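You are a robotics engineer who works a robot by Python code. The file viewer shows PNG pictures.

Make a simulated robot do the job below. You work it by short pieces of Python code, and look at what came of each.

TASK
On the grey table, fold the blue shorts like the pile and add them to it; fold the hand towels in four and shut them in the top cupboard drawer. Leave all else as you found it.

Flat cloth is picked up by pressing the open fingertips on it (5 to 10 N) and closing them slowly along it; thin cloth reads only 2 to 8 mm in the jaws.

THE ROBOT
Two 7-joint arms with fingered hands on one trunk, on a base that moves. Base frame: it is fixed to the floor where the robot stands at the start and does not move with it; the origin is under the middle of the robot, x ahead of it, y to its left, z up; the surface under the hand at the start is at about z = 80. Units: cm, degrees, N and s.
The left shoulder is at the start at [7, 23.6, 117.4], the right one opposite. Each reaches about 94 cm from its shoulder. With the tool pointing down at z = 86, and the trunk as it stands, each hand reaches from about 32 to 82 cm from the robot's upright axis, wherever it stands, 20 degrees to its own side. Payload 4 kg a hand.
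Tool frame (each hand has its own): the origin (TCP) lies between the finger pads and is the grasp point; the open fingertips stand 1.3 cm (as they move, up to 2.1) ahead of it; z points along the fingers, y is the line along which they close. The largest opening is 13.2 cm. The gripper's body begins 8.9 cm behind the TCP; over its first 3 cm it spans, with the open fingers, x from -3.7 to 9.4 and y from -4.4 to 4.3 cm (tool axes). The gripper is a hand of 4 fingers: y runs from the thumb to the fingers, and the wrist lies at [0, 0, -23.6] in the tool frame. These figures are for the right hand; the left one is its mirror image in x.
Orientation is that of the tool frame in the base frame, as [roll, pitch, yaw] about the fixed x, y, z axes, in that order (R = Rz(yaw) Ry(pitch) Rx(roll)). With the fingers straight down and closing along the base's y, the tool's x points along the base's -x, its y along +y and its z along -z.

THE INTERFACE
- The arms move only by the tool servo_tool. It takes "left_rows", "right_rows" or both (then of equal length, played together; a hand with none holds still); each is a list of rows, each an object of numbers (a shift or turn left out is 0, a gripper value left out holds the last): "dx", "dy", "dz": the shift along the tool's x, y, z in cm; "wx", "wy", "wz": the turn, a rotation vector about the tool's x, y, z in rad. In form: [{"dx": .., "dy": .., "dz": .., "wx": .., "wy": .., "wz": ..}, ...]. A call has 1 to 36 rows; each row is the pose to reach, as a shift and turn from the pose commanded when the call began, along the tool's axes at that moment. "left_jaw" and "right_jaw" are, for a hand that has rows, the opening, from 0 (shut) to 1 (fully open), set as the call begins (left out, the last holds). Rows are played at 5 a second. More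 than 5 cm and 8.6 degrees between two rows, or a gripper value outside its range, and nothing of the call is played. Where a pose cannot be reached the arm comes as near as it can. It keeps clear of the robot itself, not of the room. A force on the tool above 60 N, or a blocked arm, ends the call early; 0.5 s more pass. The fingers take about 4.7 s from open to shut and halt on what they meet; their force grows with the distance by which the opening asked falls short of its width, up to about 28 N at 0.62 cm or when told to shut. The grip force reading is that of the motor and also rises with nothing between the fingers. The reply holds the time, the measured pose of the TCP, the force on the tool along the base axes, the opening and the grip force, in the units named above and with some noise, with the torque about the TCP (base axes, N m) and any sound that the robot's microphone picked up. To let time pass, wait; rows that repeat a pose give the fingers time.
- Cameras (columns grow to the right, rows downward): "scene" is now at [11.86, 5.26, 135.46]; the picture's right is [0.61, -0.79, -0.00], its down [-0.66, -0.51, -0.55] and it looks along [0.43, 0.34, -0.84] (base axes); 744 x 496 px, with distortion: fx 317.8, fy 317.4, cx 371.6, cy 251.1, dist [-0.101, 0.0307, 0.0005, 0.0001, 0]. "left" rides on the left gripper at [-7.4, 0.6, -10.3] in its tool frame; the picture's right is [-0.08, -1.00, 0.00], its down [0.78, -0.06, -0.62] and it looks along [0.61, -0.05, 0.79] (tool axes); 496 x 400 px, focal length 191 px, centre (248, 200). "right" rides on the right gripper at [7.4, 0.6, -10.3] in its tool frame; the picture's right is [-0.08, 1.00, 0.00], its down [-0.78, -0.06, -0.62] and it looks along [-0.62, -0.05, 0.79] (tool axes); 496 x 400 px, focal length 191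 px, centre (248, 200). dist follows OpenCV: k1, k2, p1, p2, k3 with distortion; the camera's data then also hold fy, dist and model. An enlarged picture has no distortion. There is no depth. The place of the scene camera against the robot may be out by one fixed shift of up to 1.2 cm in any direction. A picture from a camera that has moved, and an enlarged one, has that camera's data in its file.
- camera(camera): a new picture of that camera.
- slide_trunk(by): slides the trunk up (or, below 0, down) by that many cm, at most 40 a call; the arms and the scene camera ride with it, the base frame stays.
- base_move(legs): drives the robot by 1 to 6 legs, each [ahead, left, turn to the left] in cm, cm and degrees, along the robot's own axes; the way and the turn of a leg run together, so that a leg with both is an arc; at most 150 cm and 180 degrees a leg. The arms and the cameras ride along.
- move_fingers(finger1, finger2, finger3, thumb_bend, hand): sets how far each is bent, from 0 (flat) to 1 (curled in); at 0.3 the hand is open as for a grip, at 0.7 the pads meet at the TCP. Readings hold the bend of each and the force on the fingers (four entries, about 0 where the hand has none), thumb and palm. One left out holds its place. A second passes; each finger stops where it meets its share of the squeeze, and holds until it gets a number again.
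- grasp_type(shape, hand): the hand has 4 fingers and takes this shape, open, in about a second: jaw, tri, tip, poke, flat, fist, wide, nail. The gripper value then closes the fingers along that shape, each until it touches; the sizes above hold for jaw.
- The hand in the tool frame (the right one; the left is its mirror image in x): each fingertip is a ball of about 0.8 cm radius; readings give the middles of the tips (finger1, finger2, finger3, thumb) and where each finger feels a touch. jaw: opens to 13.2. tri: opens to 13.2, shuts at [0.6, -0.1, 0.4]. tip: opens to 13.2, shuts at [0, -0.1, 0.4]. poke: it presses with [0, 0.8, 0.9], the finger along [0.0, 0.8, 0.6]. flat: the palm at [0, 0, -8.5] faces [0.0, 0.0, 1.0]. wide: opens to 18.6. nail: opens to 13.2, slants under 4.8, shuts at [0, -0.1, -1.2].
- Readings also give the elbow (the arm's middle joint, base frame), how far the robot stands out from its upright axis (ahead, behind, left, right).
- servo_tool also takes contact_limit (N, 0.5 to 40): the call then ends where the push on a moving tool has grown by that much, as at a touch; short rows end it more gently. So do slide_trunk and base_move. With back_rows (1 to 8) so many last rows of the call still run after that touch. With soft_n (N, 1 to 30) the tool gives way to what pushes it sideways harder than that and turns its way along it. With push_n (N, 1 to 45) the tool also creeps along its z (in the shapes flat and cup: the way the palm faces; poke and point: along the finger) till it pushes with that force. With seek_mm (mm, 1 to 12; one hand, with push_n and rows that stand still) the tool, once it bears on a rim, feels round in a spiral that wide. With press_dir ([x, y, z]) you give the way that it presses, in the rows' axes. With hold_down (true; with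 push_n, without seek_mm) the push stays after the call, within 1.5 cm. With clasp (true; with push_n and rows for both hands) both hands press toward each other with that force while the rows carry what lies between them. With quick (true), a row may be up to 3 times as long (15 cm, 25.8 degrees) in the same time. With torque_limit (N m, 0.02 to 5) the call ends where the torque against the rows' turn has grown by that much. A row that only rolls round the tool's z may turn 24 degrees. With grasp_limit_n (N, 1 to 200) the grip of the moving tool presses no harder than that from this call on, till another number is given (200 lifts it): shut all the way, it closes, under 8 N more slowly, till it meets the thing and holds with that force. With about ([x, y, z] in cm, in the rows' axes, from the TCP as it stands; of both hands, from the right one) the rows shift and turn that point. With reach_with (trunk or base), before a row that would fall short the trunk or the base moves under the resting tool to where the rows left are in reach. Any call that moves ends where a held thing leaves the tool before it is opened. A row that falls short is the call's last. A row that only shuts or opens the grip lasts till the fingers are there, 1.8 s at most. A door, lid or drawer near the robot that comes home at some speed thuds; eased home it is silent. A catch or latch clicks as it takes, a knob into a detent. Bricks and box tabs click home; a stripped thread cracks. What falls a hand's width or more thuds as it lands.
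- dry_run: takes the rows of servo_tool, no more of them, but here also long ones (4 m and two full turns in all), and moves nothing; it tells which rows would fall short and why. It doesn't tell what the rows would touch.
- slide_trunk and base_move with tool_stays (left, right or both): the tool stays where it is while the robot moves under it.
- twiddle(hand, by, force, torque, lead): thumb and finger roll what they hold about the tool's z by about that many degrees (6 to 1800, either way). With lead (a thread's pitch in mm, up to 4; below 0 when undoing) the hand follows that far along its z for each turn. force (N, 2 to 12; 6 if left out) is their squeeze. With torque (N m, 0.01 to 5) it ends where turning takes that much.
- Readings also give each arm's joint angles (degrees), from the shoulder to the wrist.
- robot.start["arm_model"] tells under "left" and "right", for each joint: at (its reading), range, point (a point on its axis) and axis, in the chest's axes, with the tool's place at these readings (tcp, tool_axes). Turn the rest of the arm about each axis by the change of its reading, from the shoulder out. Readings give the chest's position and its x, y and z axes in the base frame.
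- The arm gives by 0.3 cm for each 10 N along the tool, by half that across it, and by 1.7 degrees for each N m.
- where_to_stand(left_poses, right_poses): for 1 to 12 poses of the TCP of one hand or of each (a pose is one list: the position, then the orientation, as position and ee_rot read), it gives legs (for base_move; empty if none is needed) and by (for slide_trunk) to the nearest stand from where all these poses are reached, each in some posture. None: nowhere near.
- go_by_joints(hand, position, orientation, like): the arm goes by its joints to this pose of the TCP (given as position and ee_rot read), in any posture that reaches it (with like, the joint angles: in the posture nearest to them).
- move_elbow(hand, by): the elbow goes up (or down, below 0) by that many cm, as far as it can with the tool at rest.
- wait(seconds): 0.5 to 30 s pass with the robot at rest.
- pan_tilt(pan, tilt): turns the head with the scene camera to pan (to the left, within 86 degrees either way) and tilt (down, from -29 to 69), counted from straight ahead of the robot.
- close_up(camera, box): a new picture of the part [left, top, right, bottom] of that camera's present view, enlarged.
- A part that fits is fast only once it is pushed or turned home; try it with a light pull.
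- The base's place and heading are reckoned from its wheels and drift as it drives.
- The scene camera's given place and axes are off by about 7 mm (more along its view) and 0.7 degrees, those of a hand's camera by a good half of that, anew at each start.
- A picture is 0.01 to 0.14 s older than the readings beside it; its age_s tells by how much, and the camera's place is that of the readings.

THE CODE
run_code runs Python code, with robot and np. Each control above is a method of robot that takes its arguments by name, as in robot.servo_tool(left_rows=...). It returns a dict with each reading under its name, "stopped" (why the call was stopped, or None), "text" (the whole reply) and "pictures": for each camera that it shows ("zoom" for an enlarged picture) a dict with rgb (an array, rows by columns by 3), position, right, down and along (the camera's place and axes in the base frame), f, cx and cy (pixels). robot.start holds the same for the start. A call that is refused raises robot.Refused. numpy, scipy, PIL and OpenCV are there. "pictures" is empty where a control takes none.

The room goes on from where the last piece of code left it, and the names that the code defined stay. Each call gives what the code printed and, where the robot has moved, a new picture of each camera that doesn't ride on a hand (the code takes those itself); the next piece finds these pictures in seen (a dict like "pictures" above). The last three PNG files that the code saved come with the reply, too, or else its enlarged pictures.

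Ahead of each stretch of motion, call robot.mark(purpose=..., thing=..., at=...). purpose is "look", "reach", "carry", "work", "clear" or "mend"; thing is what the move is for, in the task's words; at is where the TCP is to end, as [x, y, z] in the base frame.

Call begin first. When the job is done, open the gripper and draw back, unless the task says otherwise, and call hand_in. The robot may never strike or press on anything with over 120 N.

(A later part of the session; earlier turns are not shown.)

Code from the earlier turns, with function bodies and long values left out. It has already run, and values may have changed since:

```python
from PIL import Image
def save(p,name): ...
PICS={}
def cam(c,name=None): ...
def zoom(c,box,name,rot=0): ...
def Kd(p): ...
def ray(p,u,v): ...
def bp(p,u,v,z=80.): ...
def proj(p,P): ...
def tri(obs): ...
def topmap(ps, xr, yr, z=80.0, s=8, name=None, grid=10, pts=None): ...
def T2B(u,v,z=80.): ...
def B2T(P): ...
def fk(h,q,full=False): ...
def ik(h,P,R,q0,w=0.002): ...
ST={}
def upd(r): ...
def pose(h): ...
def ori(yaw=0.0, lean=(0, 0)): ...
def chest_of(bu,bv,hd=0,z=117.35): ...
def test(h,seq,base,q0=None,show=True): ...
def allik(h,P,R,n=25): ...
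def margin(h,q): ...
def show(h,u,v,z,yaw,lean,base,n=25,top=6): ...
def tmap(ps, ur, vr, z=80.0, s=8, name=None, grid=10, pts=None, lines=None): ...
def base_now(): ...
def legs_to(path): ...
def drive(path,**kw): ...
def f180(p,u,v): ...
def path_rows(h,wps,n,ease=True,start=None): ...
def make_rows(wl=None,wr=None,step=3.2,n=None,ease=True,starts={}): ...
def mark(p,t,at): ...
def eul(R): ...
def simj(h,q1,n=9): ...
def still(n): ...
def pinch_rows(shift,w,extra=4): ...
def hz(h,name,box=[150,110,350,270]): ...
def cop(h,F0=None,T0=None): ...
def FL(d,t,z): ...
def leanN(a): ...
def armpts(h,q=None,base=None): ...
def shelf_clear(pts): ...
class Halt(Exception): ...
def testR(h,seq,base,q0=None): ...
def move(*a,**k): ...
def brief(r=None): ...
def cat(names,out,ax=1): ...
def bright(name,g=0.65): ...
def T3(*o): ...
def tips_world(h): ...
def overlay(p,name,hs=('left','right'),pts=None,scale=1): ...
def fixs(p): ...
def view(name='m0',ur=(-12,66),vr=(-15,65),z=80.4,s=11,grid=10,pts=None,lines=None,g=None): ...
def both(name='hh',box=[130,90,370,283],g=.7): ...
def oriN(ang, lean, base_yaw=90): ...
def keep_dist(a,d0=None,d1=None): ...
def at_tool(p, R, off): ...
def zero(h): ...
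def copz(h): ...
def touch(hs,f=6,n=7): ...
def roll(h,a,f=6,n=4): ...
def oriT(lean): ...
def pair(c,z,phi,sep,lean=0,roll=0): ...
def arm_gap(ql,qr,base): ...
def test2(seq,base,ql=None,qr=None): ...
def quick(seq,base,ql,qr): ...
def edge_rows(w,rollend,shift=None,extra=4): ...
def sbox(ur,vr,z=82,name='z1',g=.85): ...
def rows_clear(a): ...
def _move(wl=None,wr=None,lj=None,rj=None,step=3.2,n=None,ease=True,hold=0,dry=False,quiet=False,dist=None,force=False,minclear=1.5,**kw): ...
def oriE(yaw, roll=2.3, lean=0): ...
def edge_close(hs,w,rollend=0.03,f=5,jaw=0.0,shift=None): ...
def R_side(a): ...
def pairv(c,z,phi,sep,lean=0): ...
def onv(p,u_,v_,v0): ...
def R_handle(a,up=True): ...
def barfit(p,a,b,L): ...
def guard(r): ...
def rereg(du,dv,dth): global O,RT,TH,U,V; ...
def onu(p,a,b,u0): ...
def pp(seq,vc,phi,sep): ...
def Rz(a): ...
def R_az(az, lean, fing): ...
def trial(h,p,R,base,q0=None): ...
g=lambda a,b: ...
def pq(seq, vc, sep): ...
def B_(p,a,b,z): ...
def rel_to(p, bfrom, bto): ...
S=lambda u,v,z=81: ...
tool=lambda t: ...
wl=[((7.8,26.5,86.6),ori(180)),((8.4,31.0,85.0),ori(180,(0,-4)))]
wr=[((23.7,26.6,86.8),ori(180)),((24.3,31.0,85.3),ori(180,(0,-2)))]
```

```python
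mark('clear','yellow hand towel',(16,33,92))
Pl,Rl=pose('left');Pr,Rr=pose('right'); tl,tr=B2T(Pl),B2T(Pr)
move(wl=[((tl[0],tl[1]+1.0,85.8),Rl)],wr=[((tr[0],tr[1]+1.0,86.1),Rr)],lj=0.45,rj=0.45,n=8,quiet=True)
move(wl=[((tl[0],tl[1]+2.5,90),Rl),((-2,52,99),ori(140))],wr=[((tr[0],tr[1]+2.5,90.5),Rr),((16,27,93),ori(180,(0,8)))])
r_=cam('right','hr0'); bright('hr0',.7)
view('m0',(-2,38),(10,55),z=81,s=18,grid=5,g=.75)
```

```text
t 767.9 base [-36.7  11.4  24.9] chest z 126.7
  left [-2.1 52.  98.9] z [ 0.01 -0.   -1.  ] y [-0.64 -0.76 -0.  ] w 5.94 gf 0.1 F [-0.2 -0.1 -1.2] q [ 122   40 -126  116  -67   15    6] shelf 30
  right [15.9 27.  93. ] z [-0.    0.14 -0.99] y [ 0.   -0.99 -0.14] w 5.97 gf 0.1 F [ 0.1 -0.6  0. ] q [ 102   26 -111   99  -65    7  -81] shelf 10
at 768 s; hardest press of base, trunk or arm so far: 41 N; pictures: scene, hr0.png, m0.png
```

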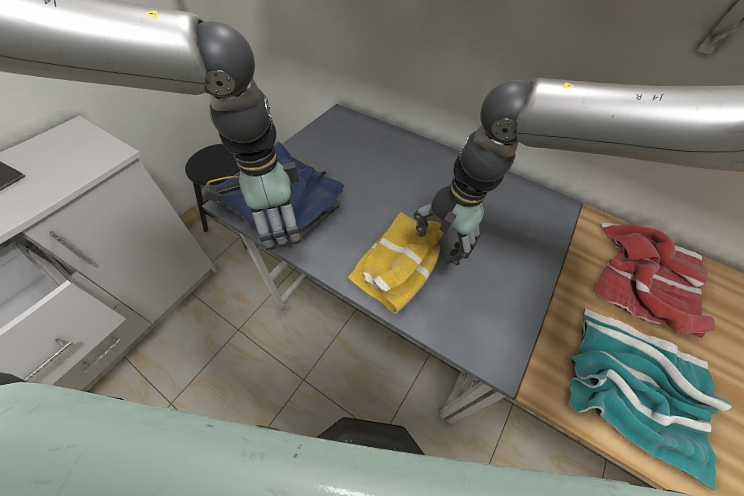

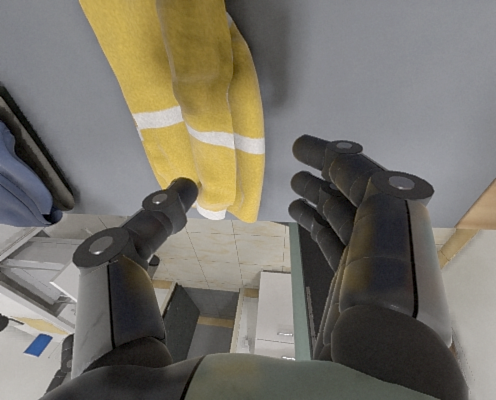

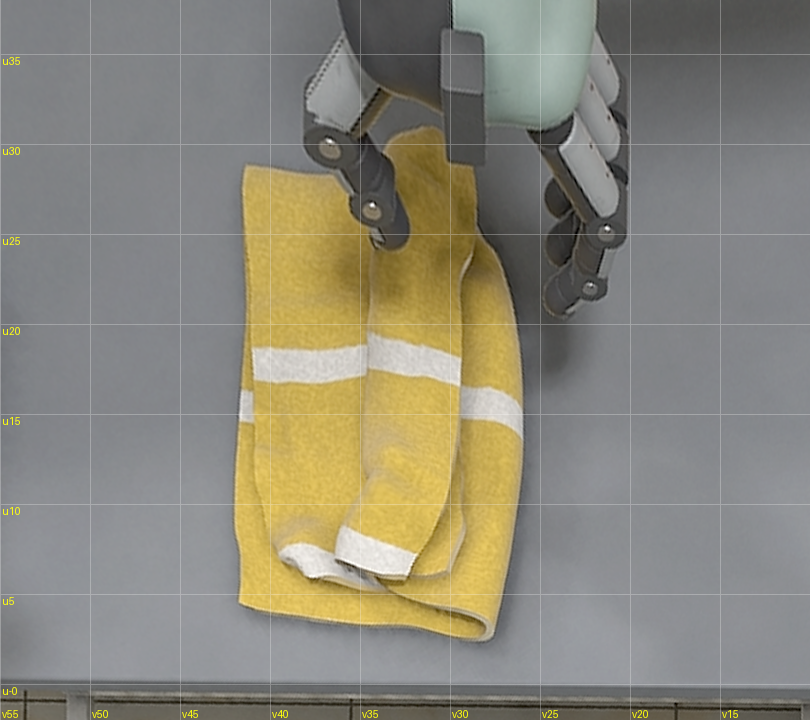

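```python
vz=PICS['vz']; S=lambda u,v,z=81:(vz,*proj(vz,T2B(u,v,z)))
z=zoom('right',[120,80,290,230],'z1'); bright('z1',.7)
print('hem edge',T3((r_,234,134),S(18.1,29.5)),T3((r_,235,149),S(16.5,29.5)))
print('hem fold',T3((r_,186,124),S(19.4,34.6)),'crease',T3((r_,264,138),S(15.5,26.0)),T3((r_,265,154),S(13.7,26.0)))
print('under edge',T3((r_,235,134),S(16.5,29.5)),'left',T3((r_,135,115),S(18.7,40.9)))
z0=sbox((8,30),(23,42),82,'z0',.7)
```

```text
hem edge (array([16.5, 29.4, 83.5]), array([0.4, 0.4])) (array([14.9, 29.4, 83.7]), array([0.4, 0.4]))
hem fold (array([17.7, 34.3, 83.8]), array([0.4, 0.4])) crease (array([15.2, 26.4, 81.4]), array([0.4, 0.4])) (array([13.3, 26.3, 81.6]), array([0.4, 0.4]))
under edge (array([15.9, 29.7, 82. ]), array([0.4, 0.4])) left (array([18.3, 41. , 82. ]), array([0.4, 0.4]))
at 768 s; hardest press of base, trunk or arm so far: 41 N; pictures: z1.png, z0.png
```

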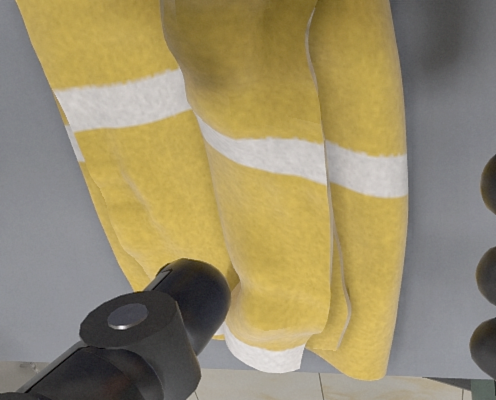

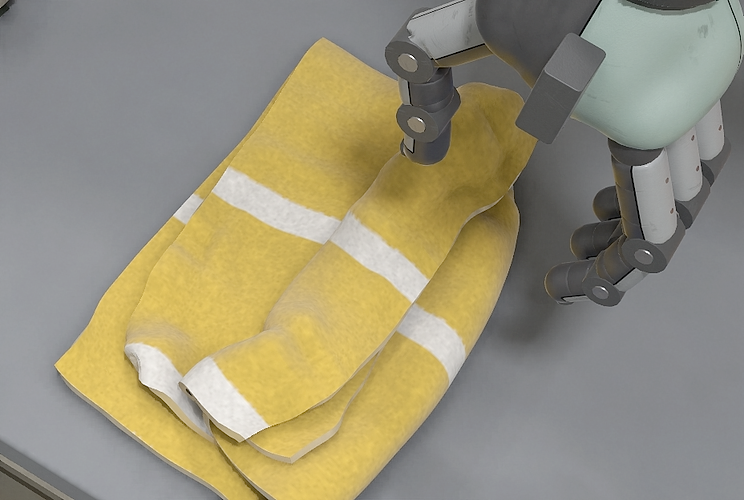

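```python
mark('mend','yellow hand towel',(17,40,86))
Rc=ori(180,(0,28)); off=(0,3.75,0.5)
pts=[(17,27.3,85),(17,27.8,82.7),(17,30.3,82.9),(17,32,84.9),(17,34.3,86.1),(17,37,85.8),(17,39.5,84.9),(17,39.5,89)]
move(wr=[at_tool(p,Rc,off) for p in pts[:2]],step=2.5,quiet=True)
z=zoom('right',[120,60,380,300],'z1'); bright('z1',.7)
move(wr=[at_tool(p,Rc,off) for p in pts[2:]],step=1.4)
view('m0',(-2,38),(10,55),z=81,s=18,grid=5,g=.75); r_=cam('right','hr0'); bright('hr0',.7)
```

```text
t 774.0 base [-36.7  11.4  24.9] chest z 126.7
  left [-2.1 52.  98.9] z [ 0.01 -0.   -1.  ] y [-0.64 -0.76 -0.  ] w 5.94 gf 0.1 F [-0.6 -0.2 -0.9] q [ 122   40 -126  116  -67   15    6] shelf 30
  right [17.  42.5 91.2] z [-0.    0.47 -0.88] y [-0.   -0.88 -0.47] w 5.97 gf 0.1 F [-0.3 -0.6 -0.1] q [  92   18 -107   84  -45    2  -87] shelf 12
at 774 s; hardest press of base, trunk or arm so far: 41 N; pictures: scene, z1.png, m0.png, hr0.png
```

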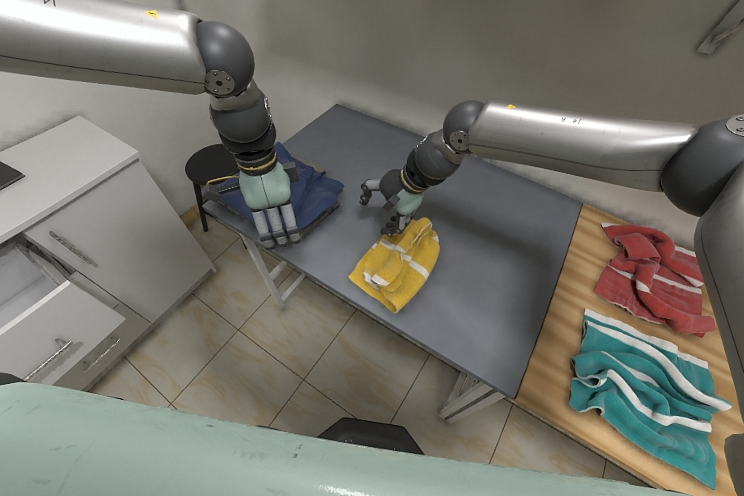

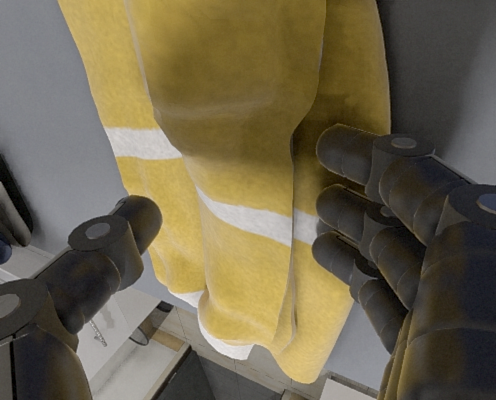

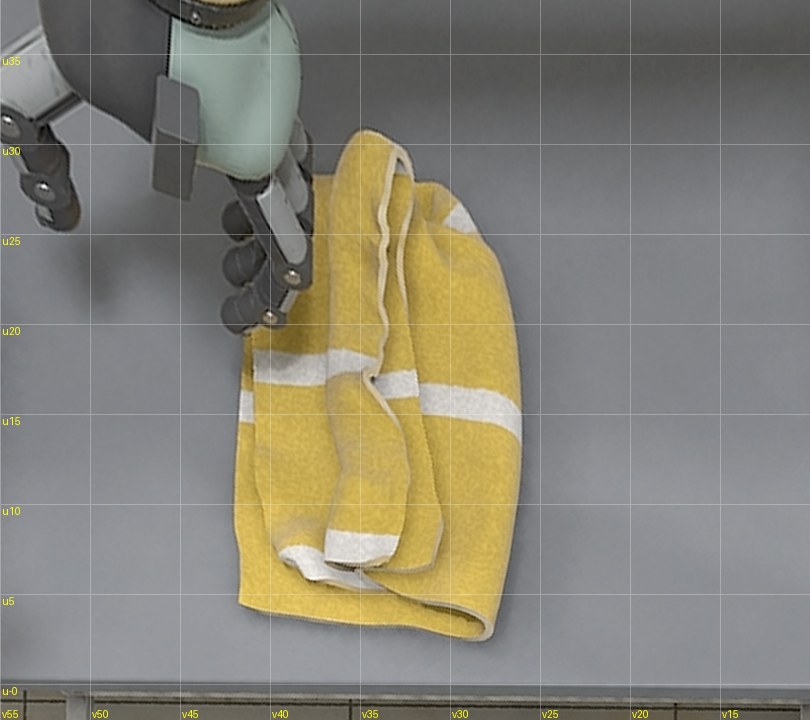

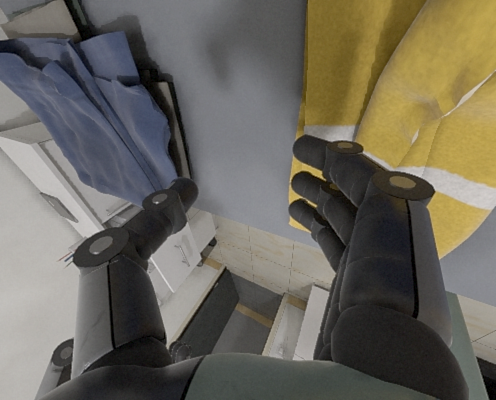

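```python
mark('reach','yellow hand towel',(15,28,82.3))
RC=oriE(180,9)
move(wr=[((15.2,29.5,89),oriE(180,14)),((15,27.9,83),RC)],rj=0.34,step=2.8,quiet=True)
touch(('right',),5,6)
z=zoom('right',[120,60,380,300],'z1'); bright('z1',.7)
```

```text
t 778.1 base [-36.7  11.4  24.9] chest z 126.6
  left [-2.1 52.  98.9] z [ 0.01 -0.   -1.  ] y [-0.64 -0.76 -0.  ] w 5.94 gf 0.1 F [-0.3 -0.2 -1.3] q [ 122   40 -126  116  -67   15    6] shelf 30
  right [15.  28.  82.2] z [-0.    0.15 -0.99] y [-0.   -0.99 -0.15] w 4.52 gf 0.1 F [-0.3 -1.4  1.3] q [  91   22 -116   93  -56   -1  -85] shelf 12
right cop (array([-0.4,  0.5, -1.2]), array([ 2.,  2., -1.]), np.float64(2.0), np.float64(-2.6)) [[2.23, 3.01, 0.46], [0.13, 3.14, 0.49], [-2.21, 3.04, 0.51], [-0.01, -3.21, 0.27]]
at 778 s; hardest press of base, trunk or arm so far: 41 N; pictures: scene, z1.png
```

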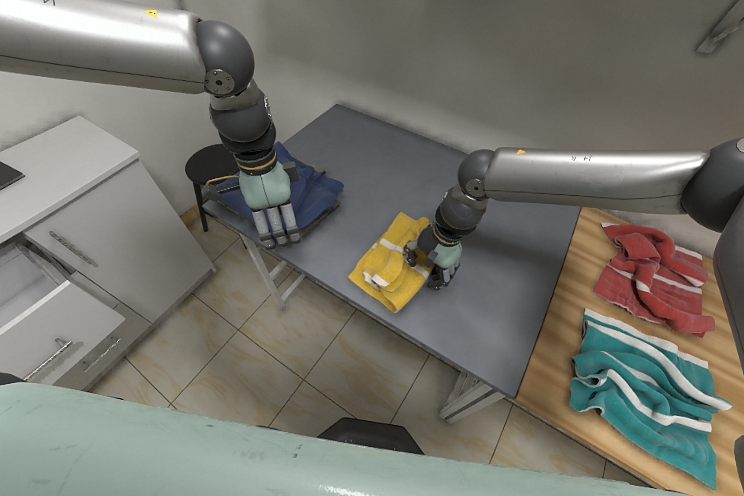

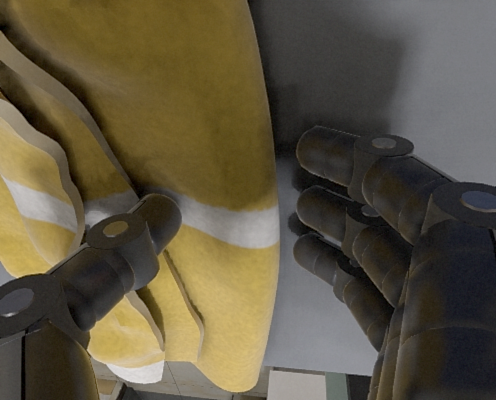

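```python
r=guard(upd(robot.servo_tool(right_rows=[dict(wx=0.01),dict(wx=0.02),dict(wx=0.02)],push_n=5))); print(B2T(pose('right')[0]).round(2),copz('right'))
edge_close(('right',),4.5,rollend=0.13,f=5,jaw=0.0,shift=-1.5)
Pr,Rr=pose('right'); tr=B2T(Pr)
move(wr=[((tr[0],tr[1]+1.5,87),oriE(180,8))],n=4)
z=zoom('right',[110,40,390,300],'z1'); bright('z1',.7); z0=sbox((0,30),(20,44),84,'z0',.7); print(ST['right_fingertips'])
```

```text
[15.05 27.98 82.05] (array([-0.4,  0.8, -1.9]), array([ 4., -2., -1.]), np.float64(-0.7), np.float64(-2.7))
t 782.0 base [-36.7  11.4  24.9] chest z 126.6
  left [-2.1 52.  98.9] z [ 0.01 -0.   -1.  ] y [-0.64 -0.76 -0.  ] w 5.94 gf 0.1 F [-0.3 -0.1 -1.3] q [ 122   40 -126  116  -67   15    6] shelf 30
  right [15.  29.4 82.1] z [-0.    0.3  -0.95] y [-0.   -0.95 -0.3 ] w 0.59 gf 28.3 F [-0.1 -3.   1.9] q [  88   27 -115   96  -47   -5  -88] shelf 12
right [[2.32, 0.29, 0.58], [0.0, 0.85, 0.58], [-2.3, 0.49, 0.61], [-0.03, -2.03, 0.43]]
t 784.2 base [-36.7  11.4  24.9] chest z 126.6
  left [-2.1 52.1 98.9] z [ 0.01 -0.   -1.  ] y [-0.64 -0.76 -0.  ] w 5.94 gf 0.0 F [-0.3 -0.3 -1.3] q [ 122   40 -126  116  -67   15    6] shelf 30
  right [15.  31.1 86.9] z [ 0.01  0.14 -0.99] y [-0.   -0.99 -0.14] w 0.59 gf 27.8 F [ 0.2 -0.7 -0.3] q [  95   18 -113   91  -61    2  -82] shelf 11
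[[2.32, -0.06, 0.51], [0.02, 0.84, 0.63], [-2.39, 0.3, 0.42], [-0.03, -1.84, 0.28]]
at 784 s; hardest press of base, trunk or arm so far: 41 N; pictures: scene, z1.png, z0.png
```

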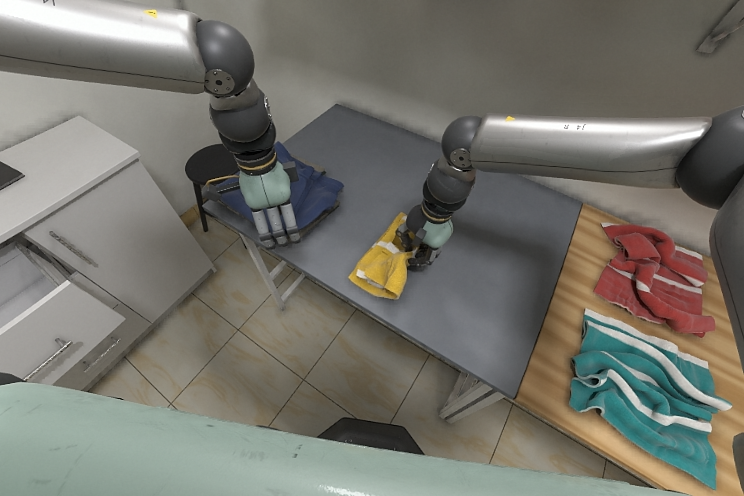

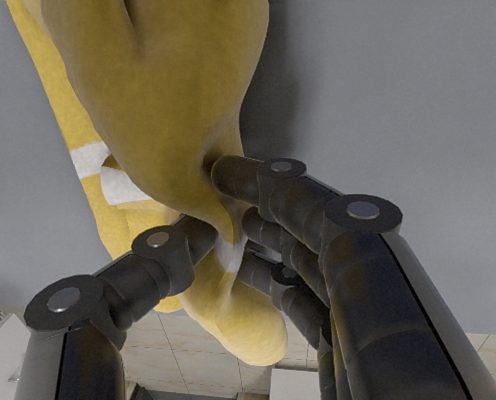

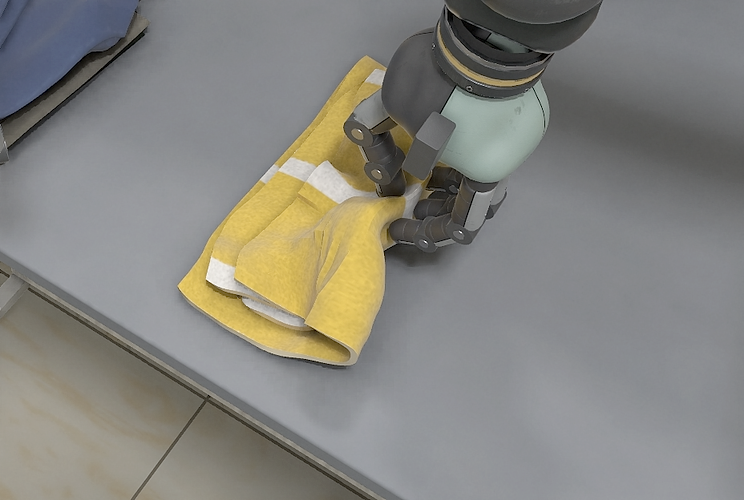

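```python
mark('carry','yellow hand towel',(12,33,101))
move(wr=[((14.5,35.5,94),ori(180)),((11,33,101),ori(180))],step=2.2,hold=2)
z=zoom('right',[90,0,410,320],'z1'); bright('z1',.7); z0=sbox((-4,26),(22,44),92,'z0',.7); print(ST['right_fingertips'])
```

```text
t 786.9 base [-36.7  11.4  24.9] chest z 126.6
  left [-2.1 52.1 98.9] z [ 0.01 -0.   -1.  ] y [-0.64 -0.76 -0.  ] w 5.94 gf 0.2 F [-0.6 -0.3 -1.3] q [ 122   40 -126  116  -67   15    6] shelf 30
  right [ 11.1  33.  101. ] z [-0.  0. -1.] y [ 0. -1. -0.] w 0.59 gf 27.8 F [ 0.  -0.8 -0.6] q [ 114    8 -113   93  -69   23  -72] shelf 15
[[2.32, -0.06, 0.51], [-0.01, 0.85, 0.8], [-2.39, 0.3, 0.42], [-0.01, -1.62, 0.16]]
at 789 s; hardest press of base, trunk or arm so far: 41 N; pictures: scene, z1.png, z0.png
```

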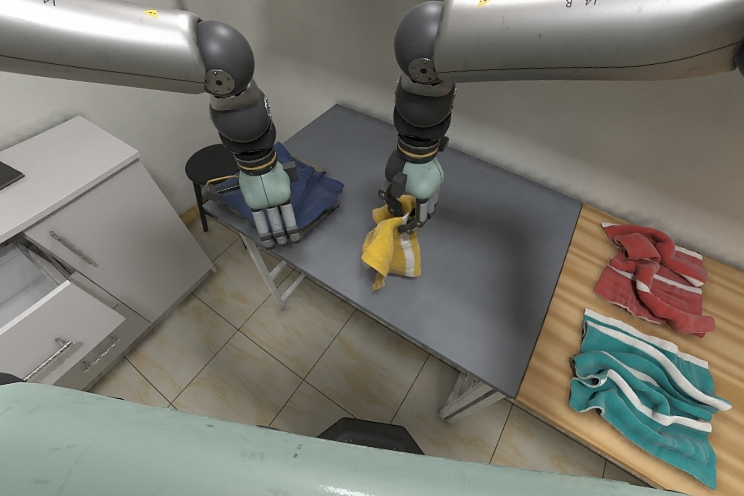

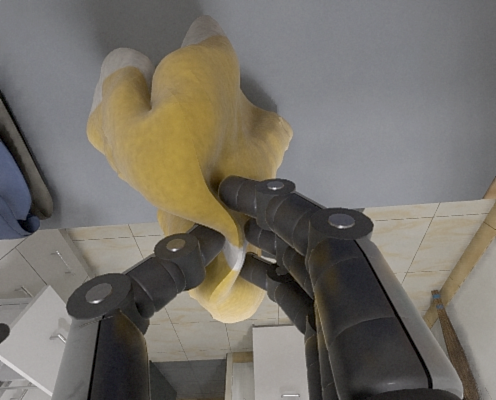

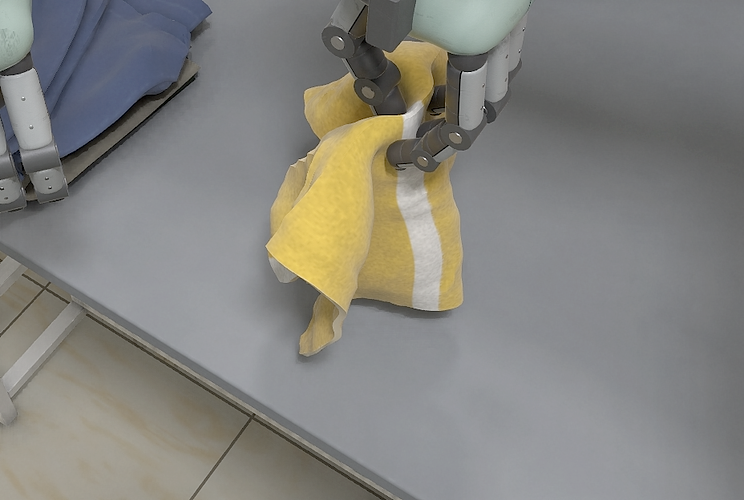

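```python
mark('mend','yellow hand towel',(15.5,25,84.3))
move(wr=[((14.5,42,101),ori(180,(0,6))),((15.5,39,94),ori(180,(0,10))),((15.5,32,88),ori(180,(0,18))),((15.5,24.5,84.3),ori(180,(0,26)))],step=2.4)
view('m0',(-2,38),(10,55),z=81,s=18,grid=5,g=.75); cam('right','hr0'); bright('hr0',.7)
```

```text
t 793.8 base [-36.7  11.4  24.9] chest z 126.8
  left [-2.1 52.  98.9] z [ 0.01 -0.   -1.  ] y [-0.64 -0.76 -0.  ] w 5.94 gf 0.0 F [-0.4 -0.1 -1.2] q [ 122   40 -126  116  -67   15    6] shelf 30
  right [15.5 24.5 84.3] z [-0.    0.43 -0.9 ] y [-0.   -0.9  -0.43] w 0.56 gf 27.9 F [-0.2 -0.4 -0.1] q [  94   40 -123  107  -34   -5  -93] shelf 11
at 794 s; hardest press of base, trunk or arm so far: 41 N; pictures: scene, m0.png, hr0.png
```

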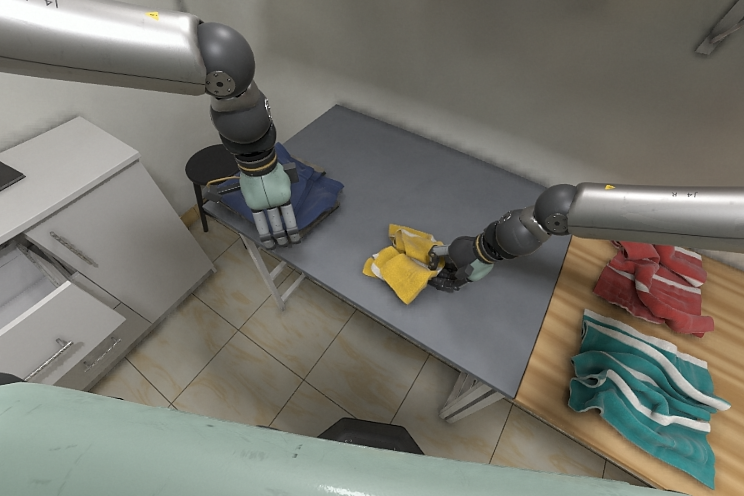

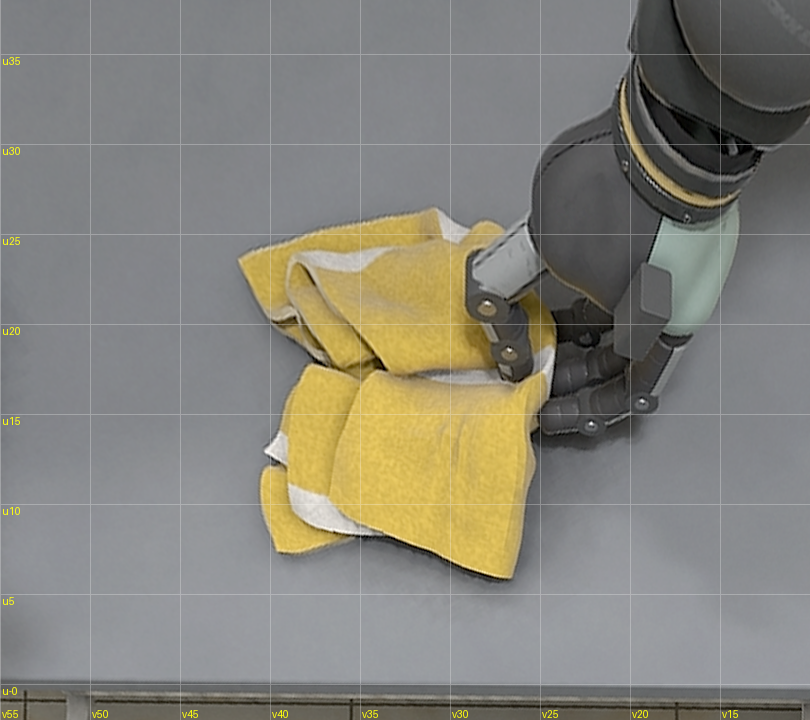

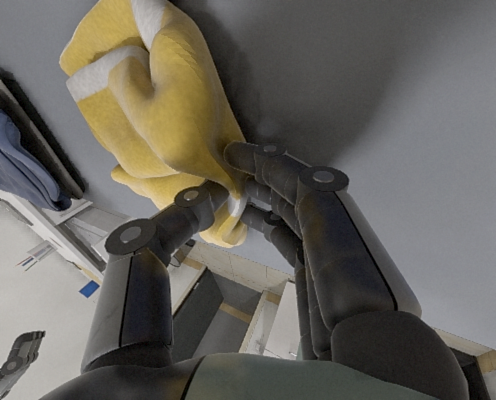

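```python
Pr,Rr=pose('right'); tr=B2T(Pr)
move(wr=[((tr[0],tr[1]-0.5,84.3),Rr)],rj=0.34,n=6,quiet=True)
mark('reach','yellow hand towel',(16,27,82.3))
RLy,RRy=ori(180,(5,9)),ori(180,(-5,9))
wl=[((3,38,95),ori(165,(3,4))),((8.5,27.5,90),RLy)]; wr=[((16.5,21,87),ori(180,(0,20))),((23.5,27.5,90.5),RRy)]
move(wl=wl,wr=wr,lj=0.34)
l=cam('left','hl0'); r_=cam('right','hr0'); bright('hl0',.9); bright('hr0',.7); view('m0',(-2,38),(10,55),z=81,s=18,grid=5,g=.75)
```

```text
t 799.2 base [-36.7  11.4  24.9] chest z 126.7
  left [ 8.5 27.7 89.9] z [ 0.08  0.16 -0.98] y [ 0.01 -0.99 -0.16] w 4.46 gf 0.1 F [-0.4 -0.2 -1. ] q [ 103   -5 -116   94  -70    4   73] shelf 23
  right [23.4 27.5 90.5] z [-0.09  0.16 -0.98] y [-0.   -0.99 -0.16] w 4.62 gf 0.1 F [-0.1 -0.6  0. ] q [ 103   21 -123   80  -54   22  -93] shelf 8
at 799 s; hardest press of base, trunk or arm so far: 41 N; pictures: scene, hl0.png, hr0.png, m0.png
```

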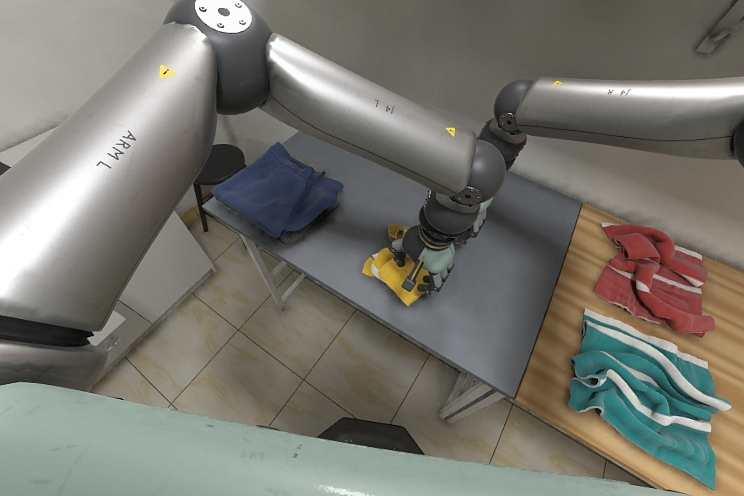

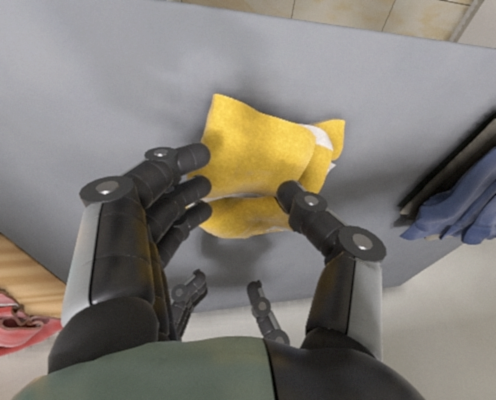

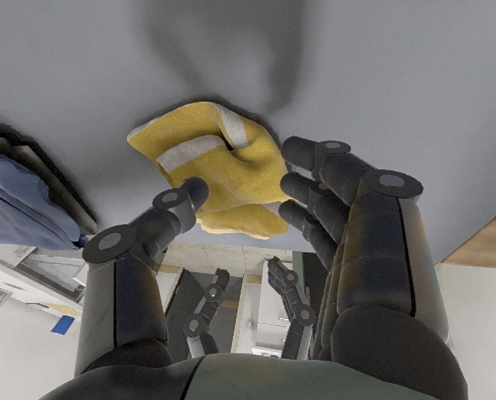

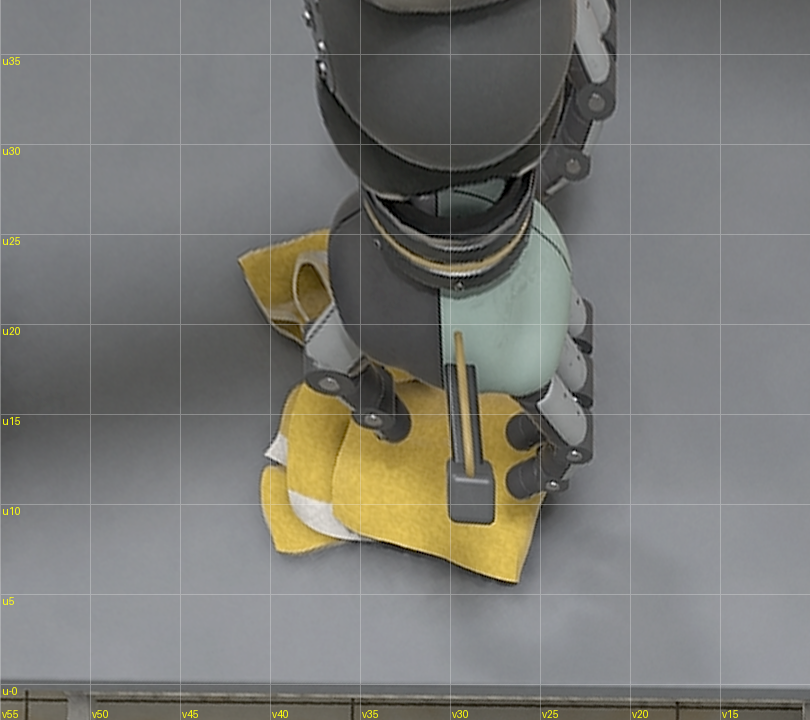

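```python
z=zoom('right',[110,70,330,250],'z1'); bright('z1',.7); zl=zoom('left',[170,70,370,250],'z2'); bright('z2',.9)
print('L',[B2T(bp(l,*a,81.3)).round(1) for a in[(214,94),(207,120),(202,143),(345,120)]])
print('R',[B2T(bp(r_,*a,81.3)).round(1) for a in[(127,137),(200,101),(243,119),(262,125),(278,150),(285,175)]])
print(T3((l,214,94),(r_,288,229)))
```

```text
L [array([ 4.9, 25.7, 81.3]), array([ 7. , 25. , 81.3]), array([ 9.3, 24.4, 81.3]), array([ 6.6, 38.7, 81.3])]
R [array([23. , 43.2, 81.3]), array([26.5, 33.3, 81.3]), array([24.8, 29.3, 81.3]), array([24.1, 27.5, 81.3]), array([21.4, 25.9, 81.3]), array([18.2, 25. , 81.3])]
(array([ 5.5, 24.8, 79.2]), array([0.9, 0.9]))
at 799 s; hardest press of base, trunk or arm so far: 41 N; pictures: z1.png, z2.png
```

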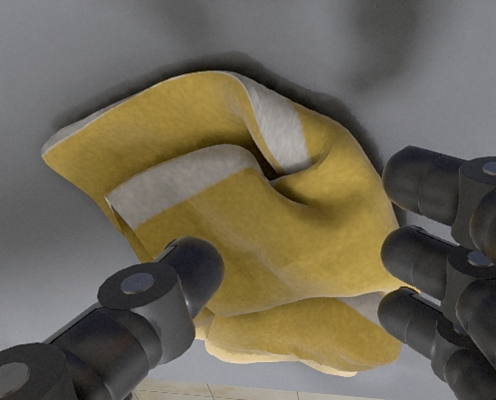

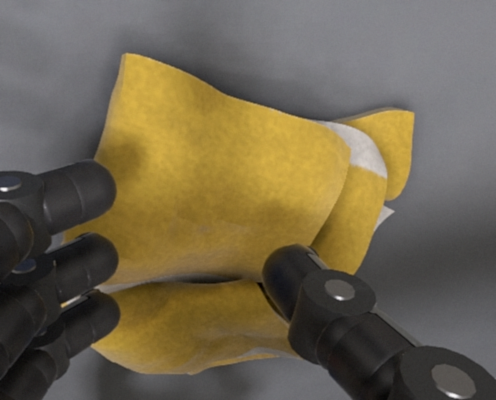

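```python
def Rcr(yaw,roll,lu):
    bd=np.array([np.sin(np.radians(yaw)),-np.cos(np.radians(yaw))]); return ori(yaw,(roll*bd[0]+lu,roll*bd[1]))
RLy,RRy=Rcr(172,10,2),Rcr(192,11,-2)
move(wl=[((8.3,26.2,82.7),RLy)],wr=[((21.9,27.6,82.9),RRy)],step=2.4,quiet=True)
touch(('left','right'),5,8)
both('hh',[110,40,390,300])
```

```text
t 802.7 base [-36.7  11.4  24.9] chest z 126.6
  left [ 8.3 26.3 82.1] z [ 0.06  0.18 -0.98] y [-0.13 -0.97 -0.18] w 4.52 gf 0.0 F [-0.4 -1.9  3.1] q [  96  -11 -123   86  -65    1   64] shelf 26
  right [21.9 27.6 82.6] z [-0.07  0.18 -0.98] y [ 0.2  -0.96 -0.2 ] w 4.52 gf 0.1 F [-0.  -1.7  3.5] q [  96   19 -127   79  -46   16 -103] shelf 11
   | left_touch: [[-2.83, 2.99, 1.39], -, -, -]
left cop (array([ 0.3,  1.1, -3.5]), array([ 3., -1.,  2.]), np.float64(-0.3), np.float64(-1.3)) [[-2.34, 2.98, 0.6], [0.07, 2.94, 0.47], [2.32, 2.98, 0.5], [0.02, -3.16, 0.27]]
right cop (array([-0.4,  0.3, -1.7]), array([ 4., -0., -1.]), np.float64(0.2), np.float64(-2.3)) [[2.26, 3.14, 0.45], [-0.02, 3.07, 0.48], [-2.37, 3.12, 0.57], [0.0, -3.15, 0.34]]
at 803 s; hardest press of base, trunk or arm so far: 41 N; pictures: scene, hh.png
```

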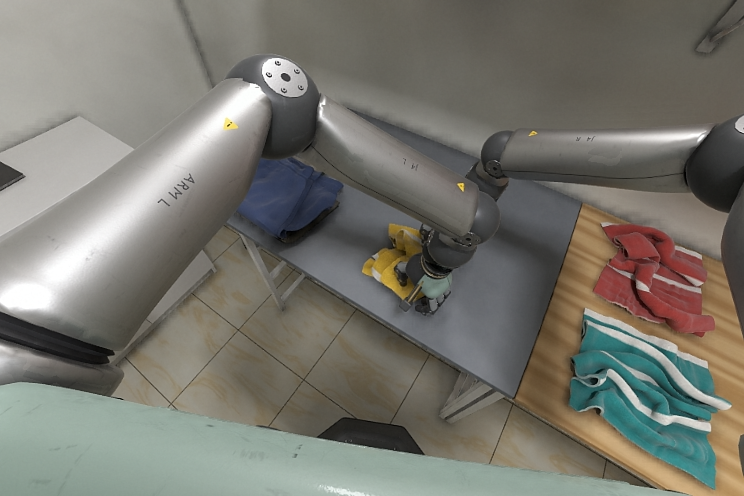

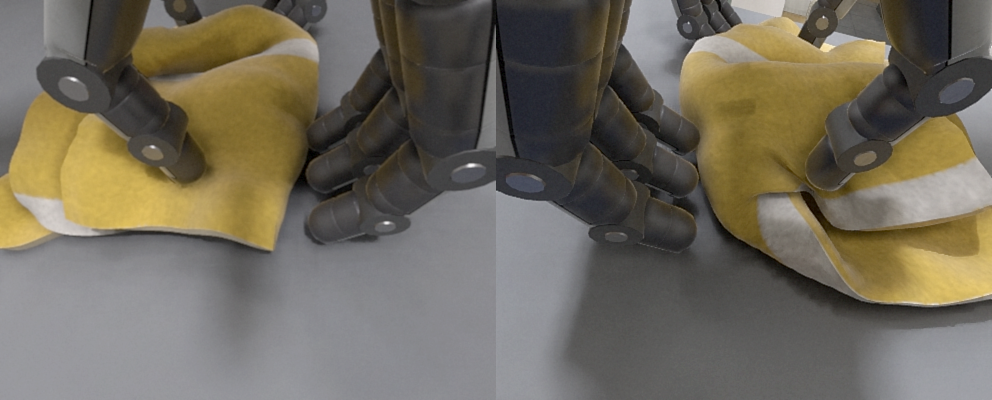

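```python
r=guard(upd(robot.servo_tool(right_rows=[dict(wx=0.03),dict(wx=0.07),dict(wx=0.07),dict(wx=0.07)],left_rows=still(4),push_n=5))); print(B2T(pose('right')[0]).round(2),copz('right'))
edge_close(('left','right'),4.5,rollend=0.11,f=5,jaw=0.0,shift=-1.5)
Pl,Rl=pose('left');Pr,Rr=pose('right'); tl,tr=B2T(Pl),B2T(Pr)
mark('carry','yellow hand towel',(15,32,98))
move(wl=[((7.6,29.3,87),ori(180,(2,8)))],wr=[((22.3,30.5,87),ori(182,(-2,8)))],n=5)
both('hh',[110,40,390,300]); print(ST['left_fingertips'],ST['right_fingertips'])
```

```text
[21.83 27.68 82.41] (array([-0.1,  0.3, -1.3]), array([ 1.,  0., -1.]), np.float64(0.3), np.float64(-0.9))
t 806.8 base [-36.7  11.4  25. ] chest z 126.6
  left [ 8.6 28.  81.9] z [ 0.08  0.28 -0.96] y [-0.13 -0.95 -0.29] w 0.99 gf 28.1 F [-0.8 -0.3  2.6] q [  96  -15 -125   84  -69    0   66] shelf 27
  right [21.6 29.  82.6] z [-0.11  0.35 -0.93] y [ 0.19 -0.91 -0.36] w 1.39 gf 27.7 F [ 0.5 -3.9  4.1] q [  93   25 -124   82  -38   16 -106] shelf 11
left [[-2.27, -0.26, 0.35], [-0.04, 0.32, 0.65], [2.36, 0.0, 0.35], [-0.01, -2.21, 0.21]]
right [[2.34, 0.68, 0.59], [0.01, 1.2, 0.52], [-2.37, 0.76, 0.61], [-0.07, -2.49, 0.44]]
t 808.8 base [-36.7  11.4  24.9] chest z 126.6
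  left [ 7.6 29.2 86.8] z [ 0.03  0.14 -0.99] y [ 0.01 -0.99 -0.14] w 0.99 gf 28.1 F [-0.5 -0.7 -1.4] q [ 100   -3 -118   93  -68    4   70] shelf 23
  right [22.3 30.6 87. ] z [-0.03  0.15 -0.99] y [ 0.03 -0.99 -0.15] w 1.19 gf 27.8 F [-0.2 -0.8 -0.1] q [  99   15 -123   77  -53   16  -91] shelf 11
[[-2.27, -0.26, 0.35], [0.01, 0.5, 0.72], [2.39, -0.06, 0.29], [0.01, -2.16, 0.21]] [[2.23, 0.13, 0.42], [-0.02, 1.01, 0.5], [-2.35, 0.36, 0.45], [0.02, -1.9, 0.31]]
at 809 s; hardest press of base, trunk or arm so far: 41 N; pictures: scene, hh.png
```

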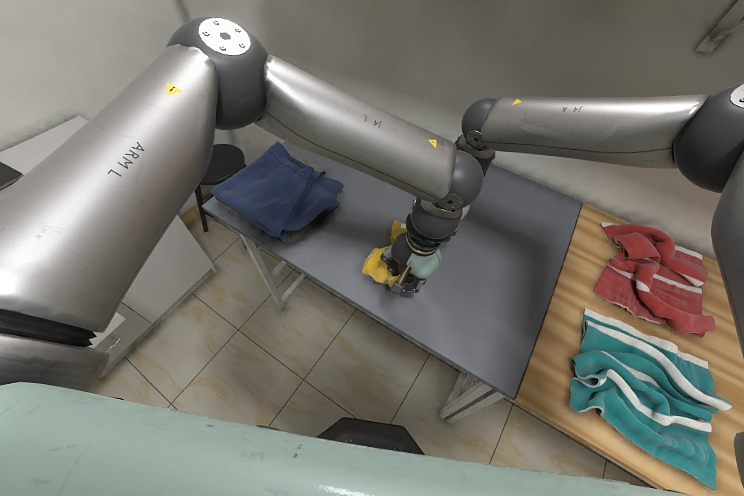

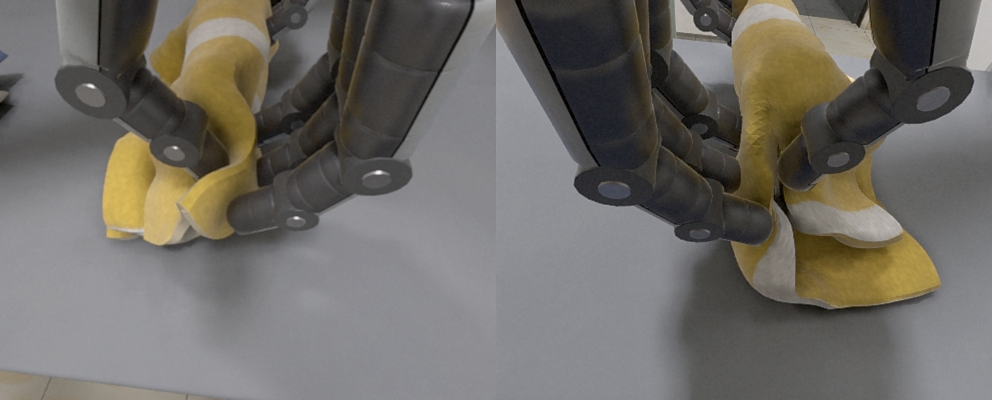

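```python
a1,b1=pair((15,33),94,172,15.0); a2,b2=pair((13,34),100,145,15.2); a3,b3=pair((11.5,33.8),101,115,15.4)
move(wl=[a1,a2,a3],wr=[b1,b2,b3],step=2.4,dist=None,hold=2)
both('hh',[90,20,410,330]); z0=fixs(zoom('scene',[310,170,480,330],'z0')); bright('z0',.7)
```

```text
t 813.4 base [-36.7  11.4  24.9] chest z 126.6
  left [  8.2  40.8 101. ] z [ 0.   -0.01 -1.  ] y [-0.91 -0.42 -0.  ] w 0.73 gf 28.8 F [ 0.9 -5.  -1.3] q [ 120   16 -122  100  -62   25   -9] shelf 20
  right [ 14.7  27.  101. ] z [-0. -0. -1.] y [-0.91 -0.42  0.01] w 0.73 gf 27.5 F [-1.4  3.9 -0.4] q [ 115   18 -114   98  -71   21  -12] shelf 13
at 814 s; hardest press of base, trunk or arm so far: 41 N; pictures: scene, hh.png, z0.png
```

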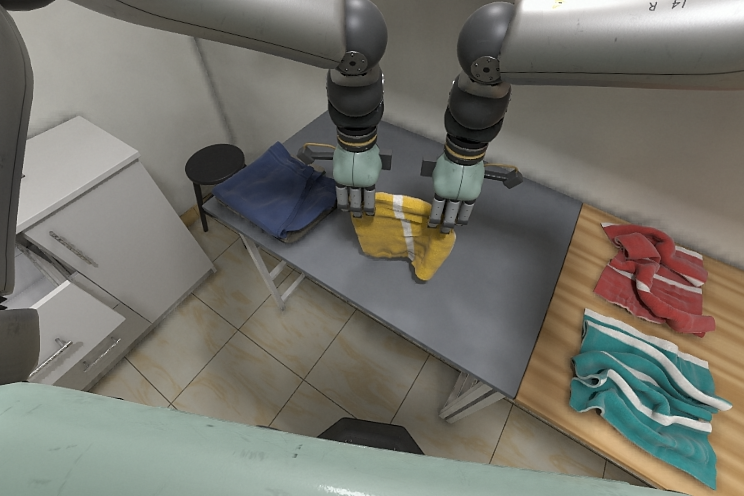

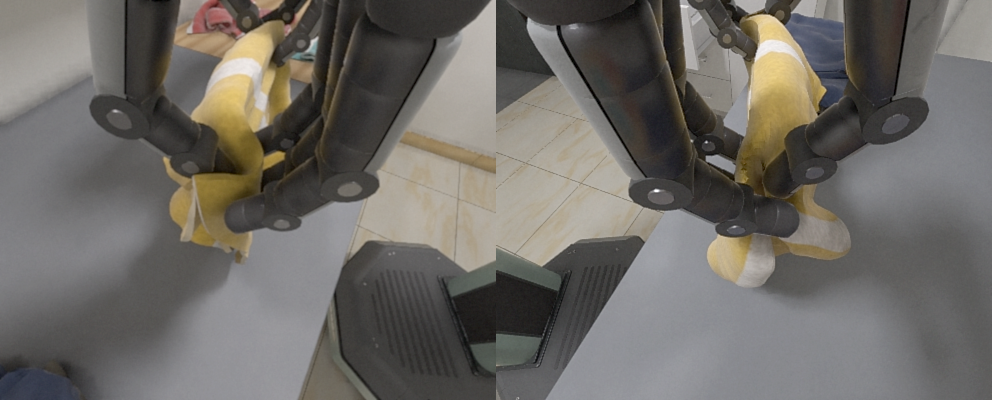

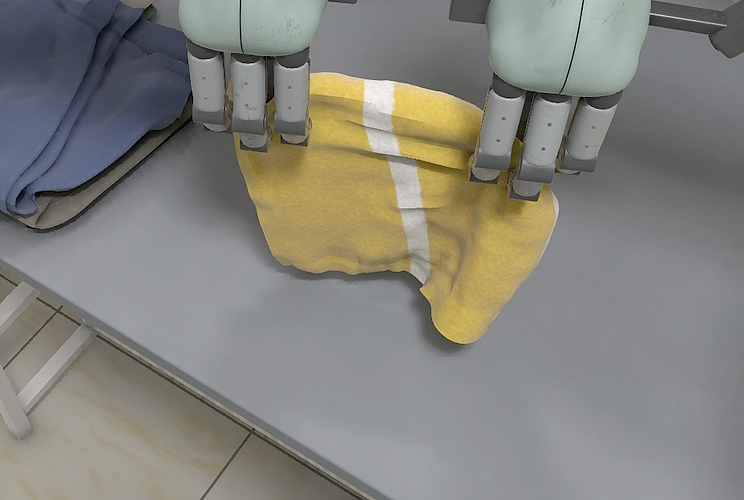

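```python
import inspect
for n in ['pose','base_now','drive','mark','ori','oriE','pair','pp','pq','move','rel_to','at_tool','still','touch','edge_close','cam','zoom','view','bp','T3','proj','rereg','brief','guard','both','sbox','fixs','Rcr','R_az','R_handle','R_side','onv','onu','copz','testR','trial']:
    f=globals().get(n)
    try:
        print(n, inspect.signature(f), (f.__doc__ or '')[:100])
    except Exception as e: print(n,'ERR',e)
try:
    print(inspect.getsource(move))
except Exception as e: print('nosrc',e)
p=cam('scene')
```

```text
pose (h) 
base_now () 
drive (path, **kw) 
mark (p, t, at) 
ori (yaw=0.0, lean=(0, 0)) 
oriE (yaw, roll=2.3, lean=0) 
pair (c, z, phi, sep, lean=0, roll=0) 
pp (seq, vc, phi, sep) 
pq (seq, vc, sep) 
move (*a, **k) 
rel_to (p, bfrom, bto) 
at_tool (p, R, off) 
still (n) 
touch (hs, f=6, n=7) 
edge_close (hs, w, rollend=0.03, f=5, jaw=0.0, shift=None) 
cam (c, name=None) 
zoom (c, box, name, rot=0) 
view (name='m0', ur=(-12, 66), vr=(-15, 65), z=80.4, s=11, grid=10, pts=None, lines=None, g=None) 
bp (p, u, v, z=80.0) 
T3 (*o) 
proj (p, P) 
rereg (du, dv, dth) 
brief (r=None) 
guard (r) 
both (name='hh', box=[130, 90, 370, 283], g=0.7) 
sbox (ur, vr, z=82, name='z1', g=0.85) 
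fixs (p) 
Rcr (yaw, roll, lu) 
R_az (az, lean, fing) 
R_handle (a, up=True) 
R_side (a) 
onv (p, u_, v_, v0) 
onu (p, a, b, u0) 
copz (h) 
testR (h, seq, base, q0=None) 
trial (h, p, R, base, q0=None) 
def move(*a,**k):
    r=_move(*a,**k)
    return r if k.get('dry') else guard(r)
at 814 s; hardest press of base, trunk or arm so far: 41 N; pictures: none, as the robot has not moved
```

```python
brief()
p=cam('scene','s0'); cam('left','l0'); cam('right','r0')
Image.fromarray(np.hstack([PICS['l0']['rgb'],PICS['r0']['rgb']])).save('lr.png')
q=sbox((-15,45),(10,60),z=90)
```

```text
t 813.4 base [-36.7  11.4  24.9] chest z 126.6
  left [  8.2  40.8 101. ] z [ 0.   -0.01 -1.  ] y [-0.91 -0.42 -0.  ] w 0.73 gf 28.8 F [ 0.9 -5.  -1.3] q [ 120   16 -122  100  -62   25   -9] shelf 20
  right [ 14.7  27.  101. ] z [-0. -0. -1.] y [-0.91 -0.42  0.01] w 0.73 gf 27.5 F [-1.4  3.9 -0.4] q [ 115   18 -114   98  -71   21  -12] shelf 13
at 814 s; hardest press of base, trunk or arm so far: 41 N; pictures: r0.png, lr.png, z1.png
```

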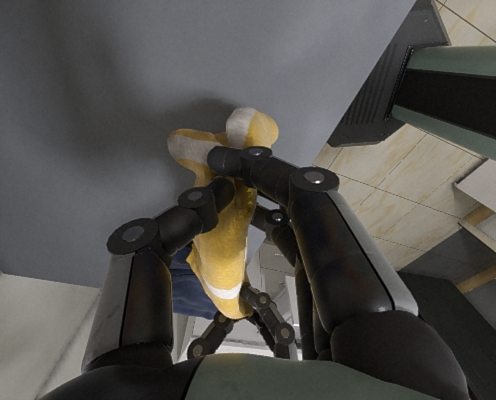

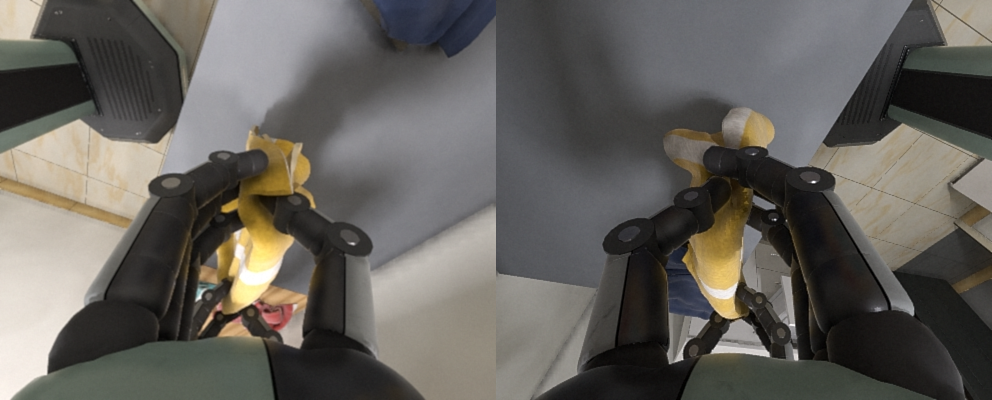

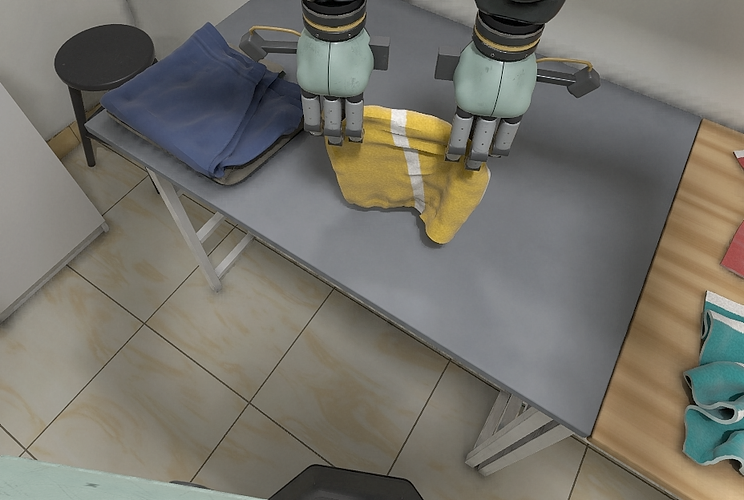

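```python
c0=(11.45,33.9)
mark('work','yellow hand towel',(3,30,85.5))
W=pp([(5,99.5,4),(8,95,10),(3,89,18),(-3,86,22),(-10,85.3,22)],c0,115,14.7)
move(**W,step=2.2)
q=sbox((-10,35),(12,55),z=82); both()
```

```text
t 818.0 base [-36.7  11.4  24.9] chest z 126.6
  left [-0.8 36.4 85.2] z [ 0.34  0.16 -0.93] y [-0.84 -0.39 -0.37] w 0.69 gf 27.8 F [-0.1 -1.6 -1.4] q [ 100   12 -126  125  -64  -31   20] shelf 36
  right [ 5.6 22.9 85.3] z [ 0.33  0.16 -0.93] y [-0.84 -0.39 -0.37] w 0.69 gf 27.9 F [-0.1  1.2  0.1] q [ 100   13 -125  125  -64  -31   18] shelf 12
at 818 s; hardest press of base, trunk or arm so far: 41 N; pictures: scene, z1.png, hh.png
```

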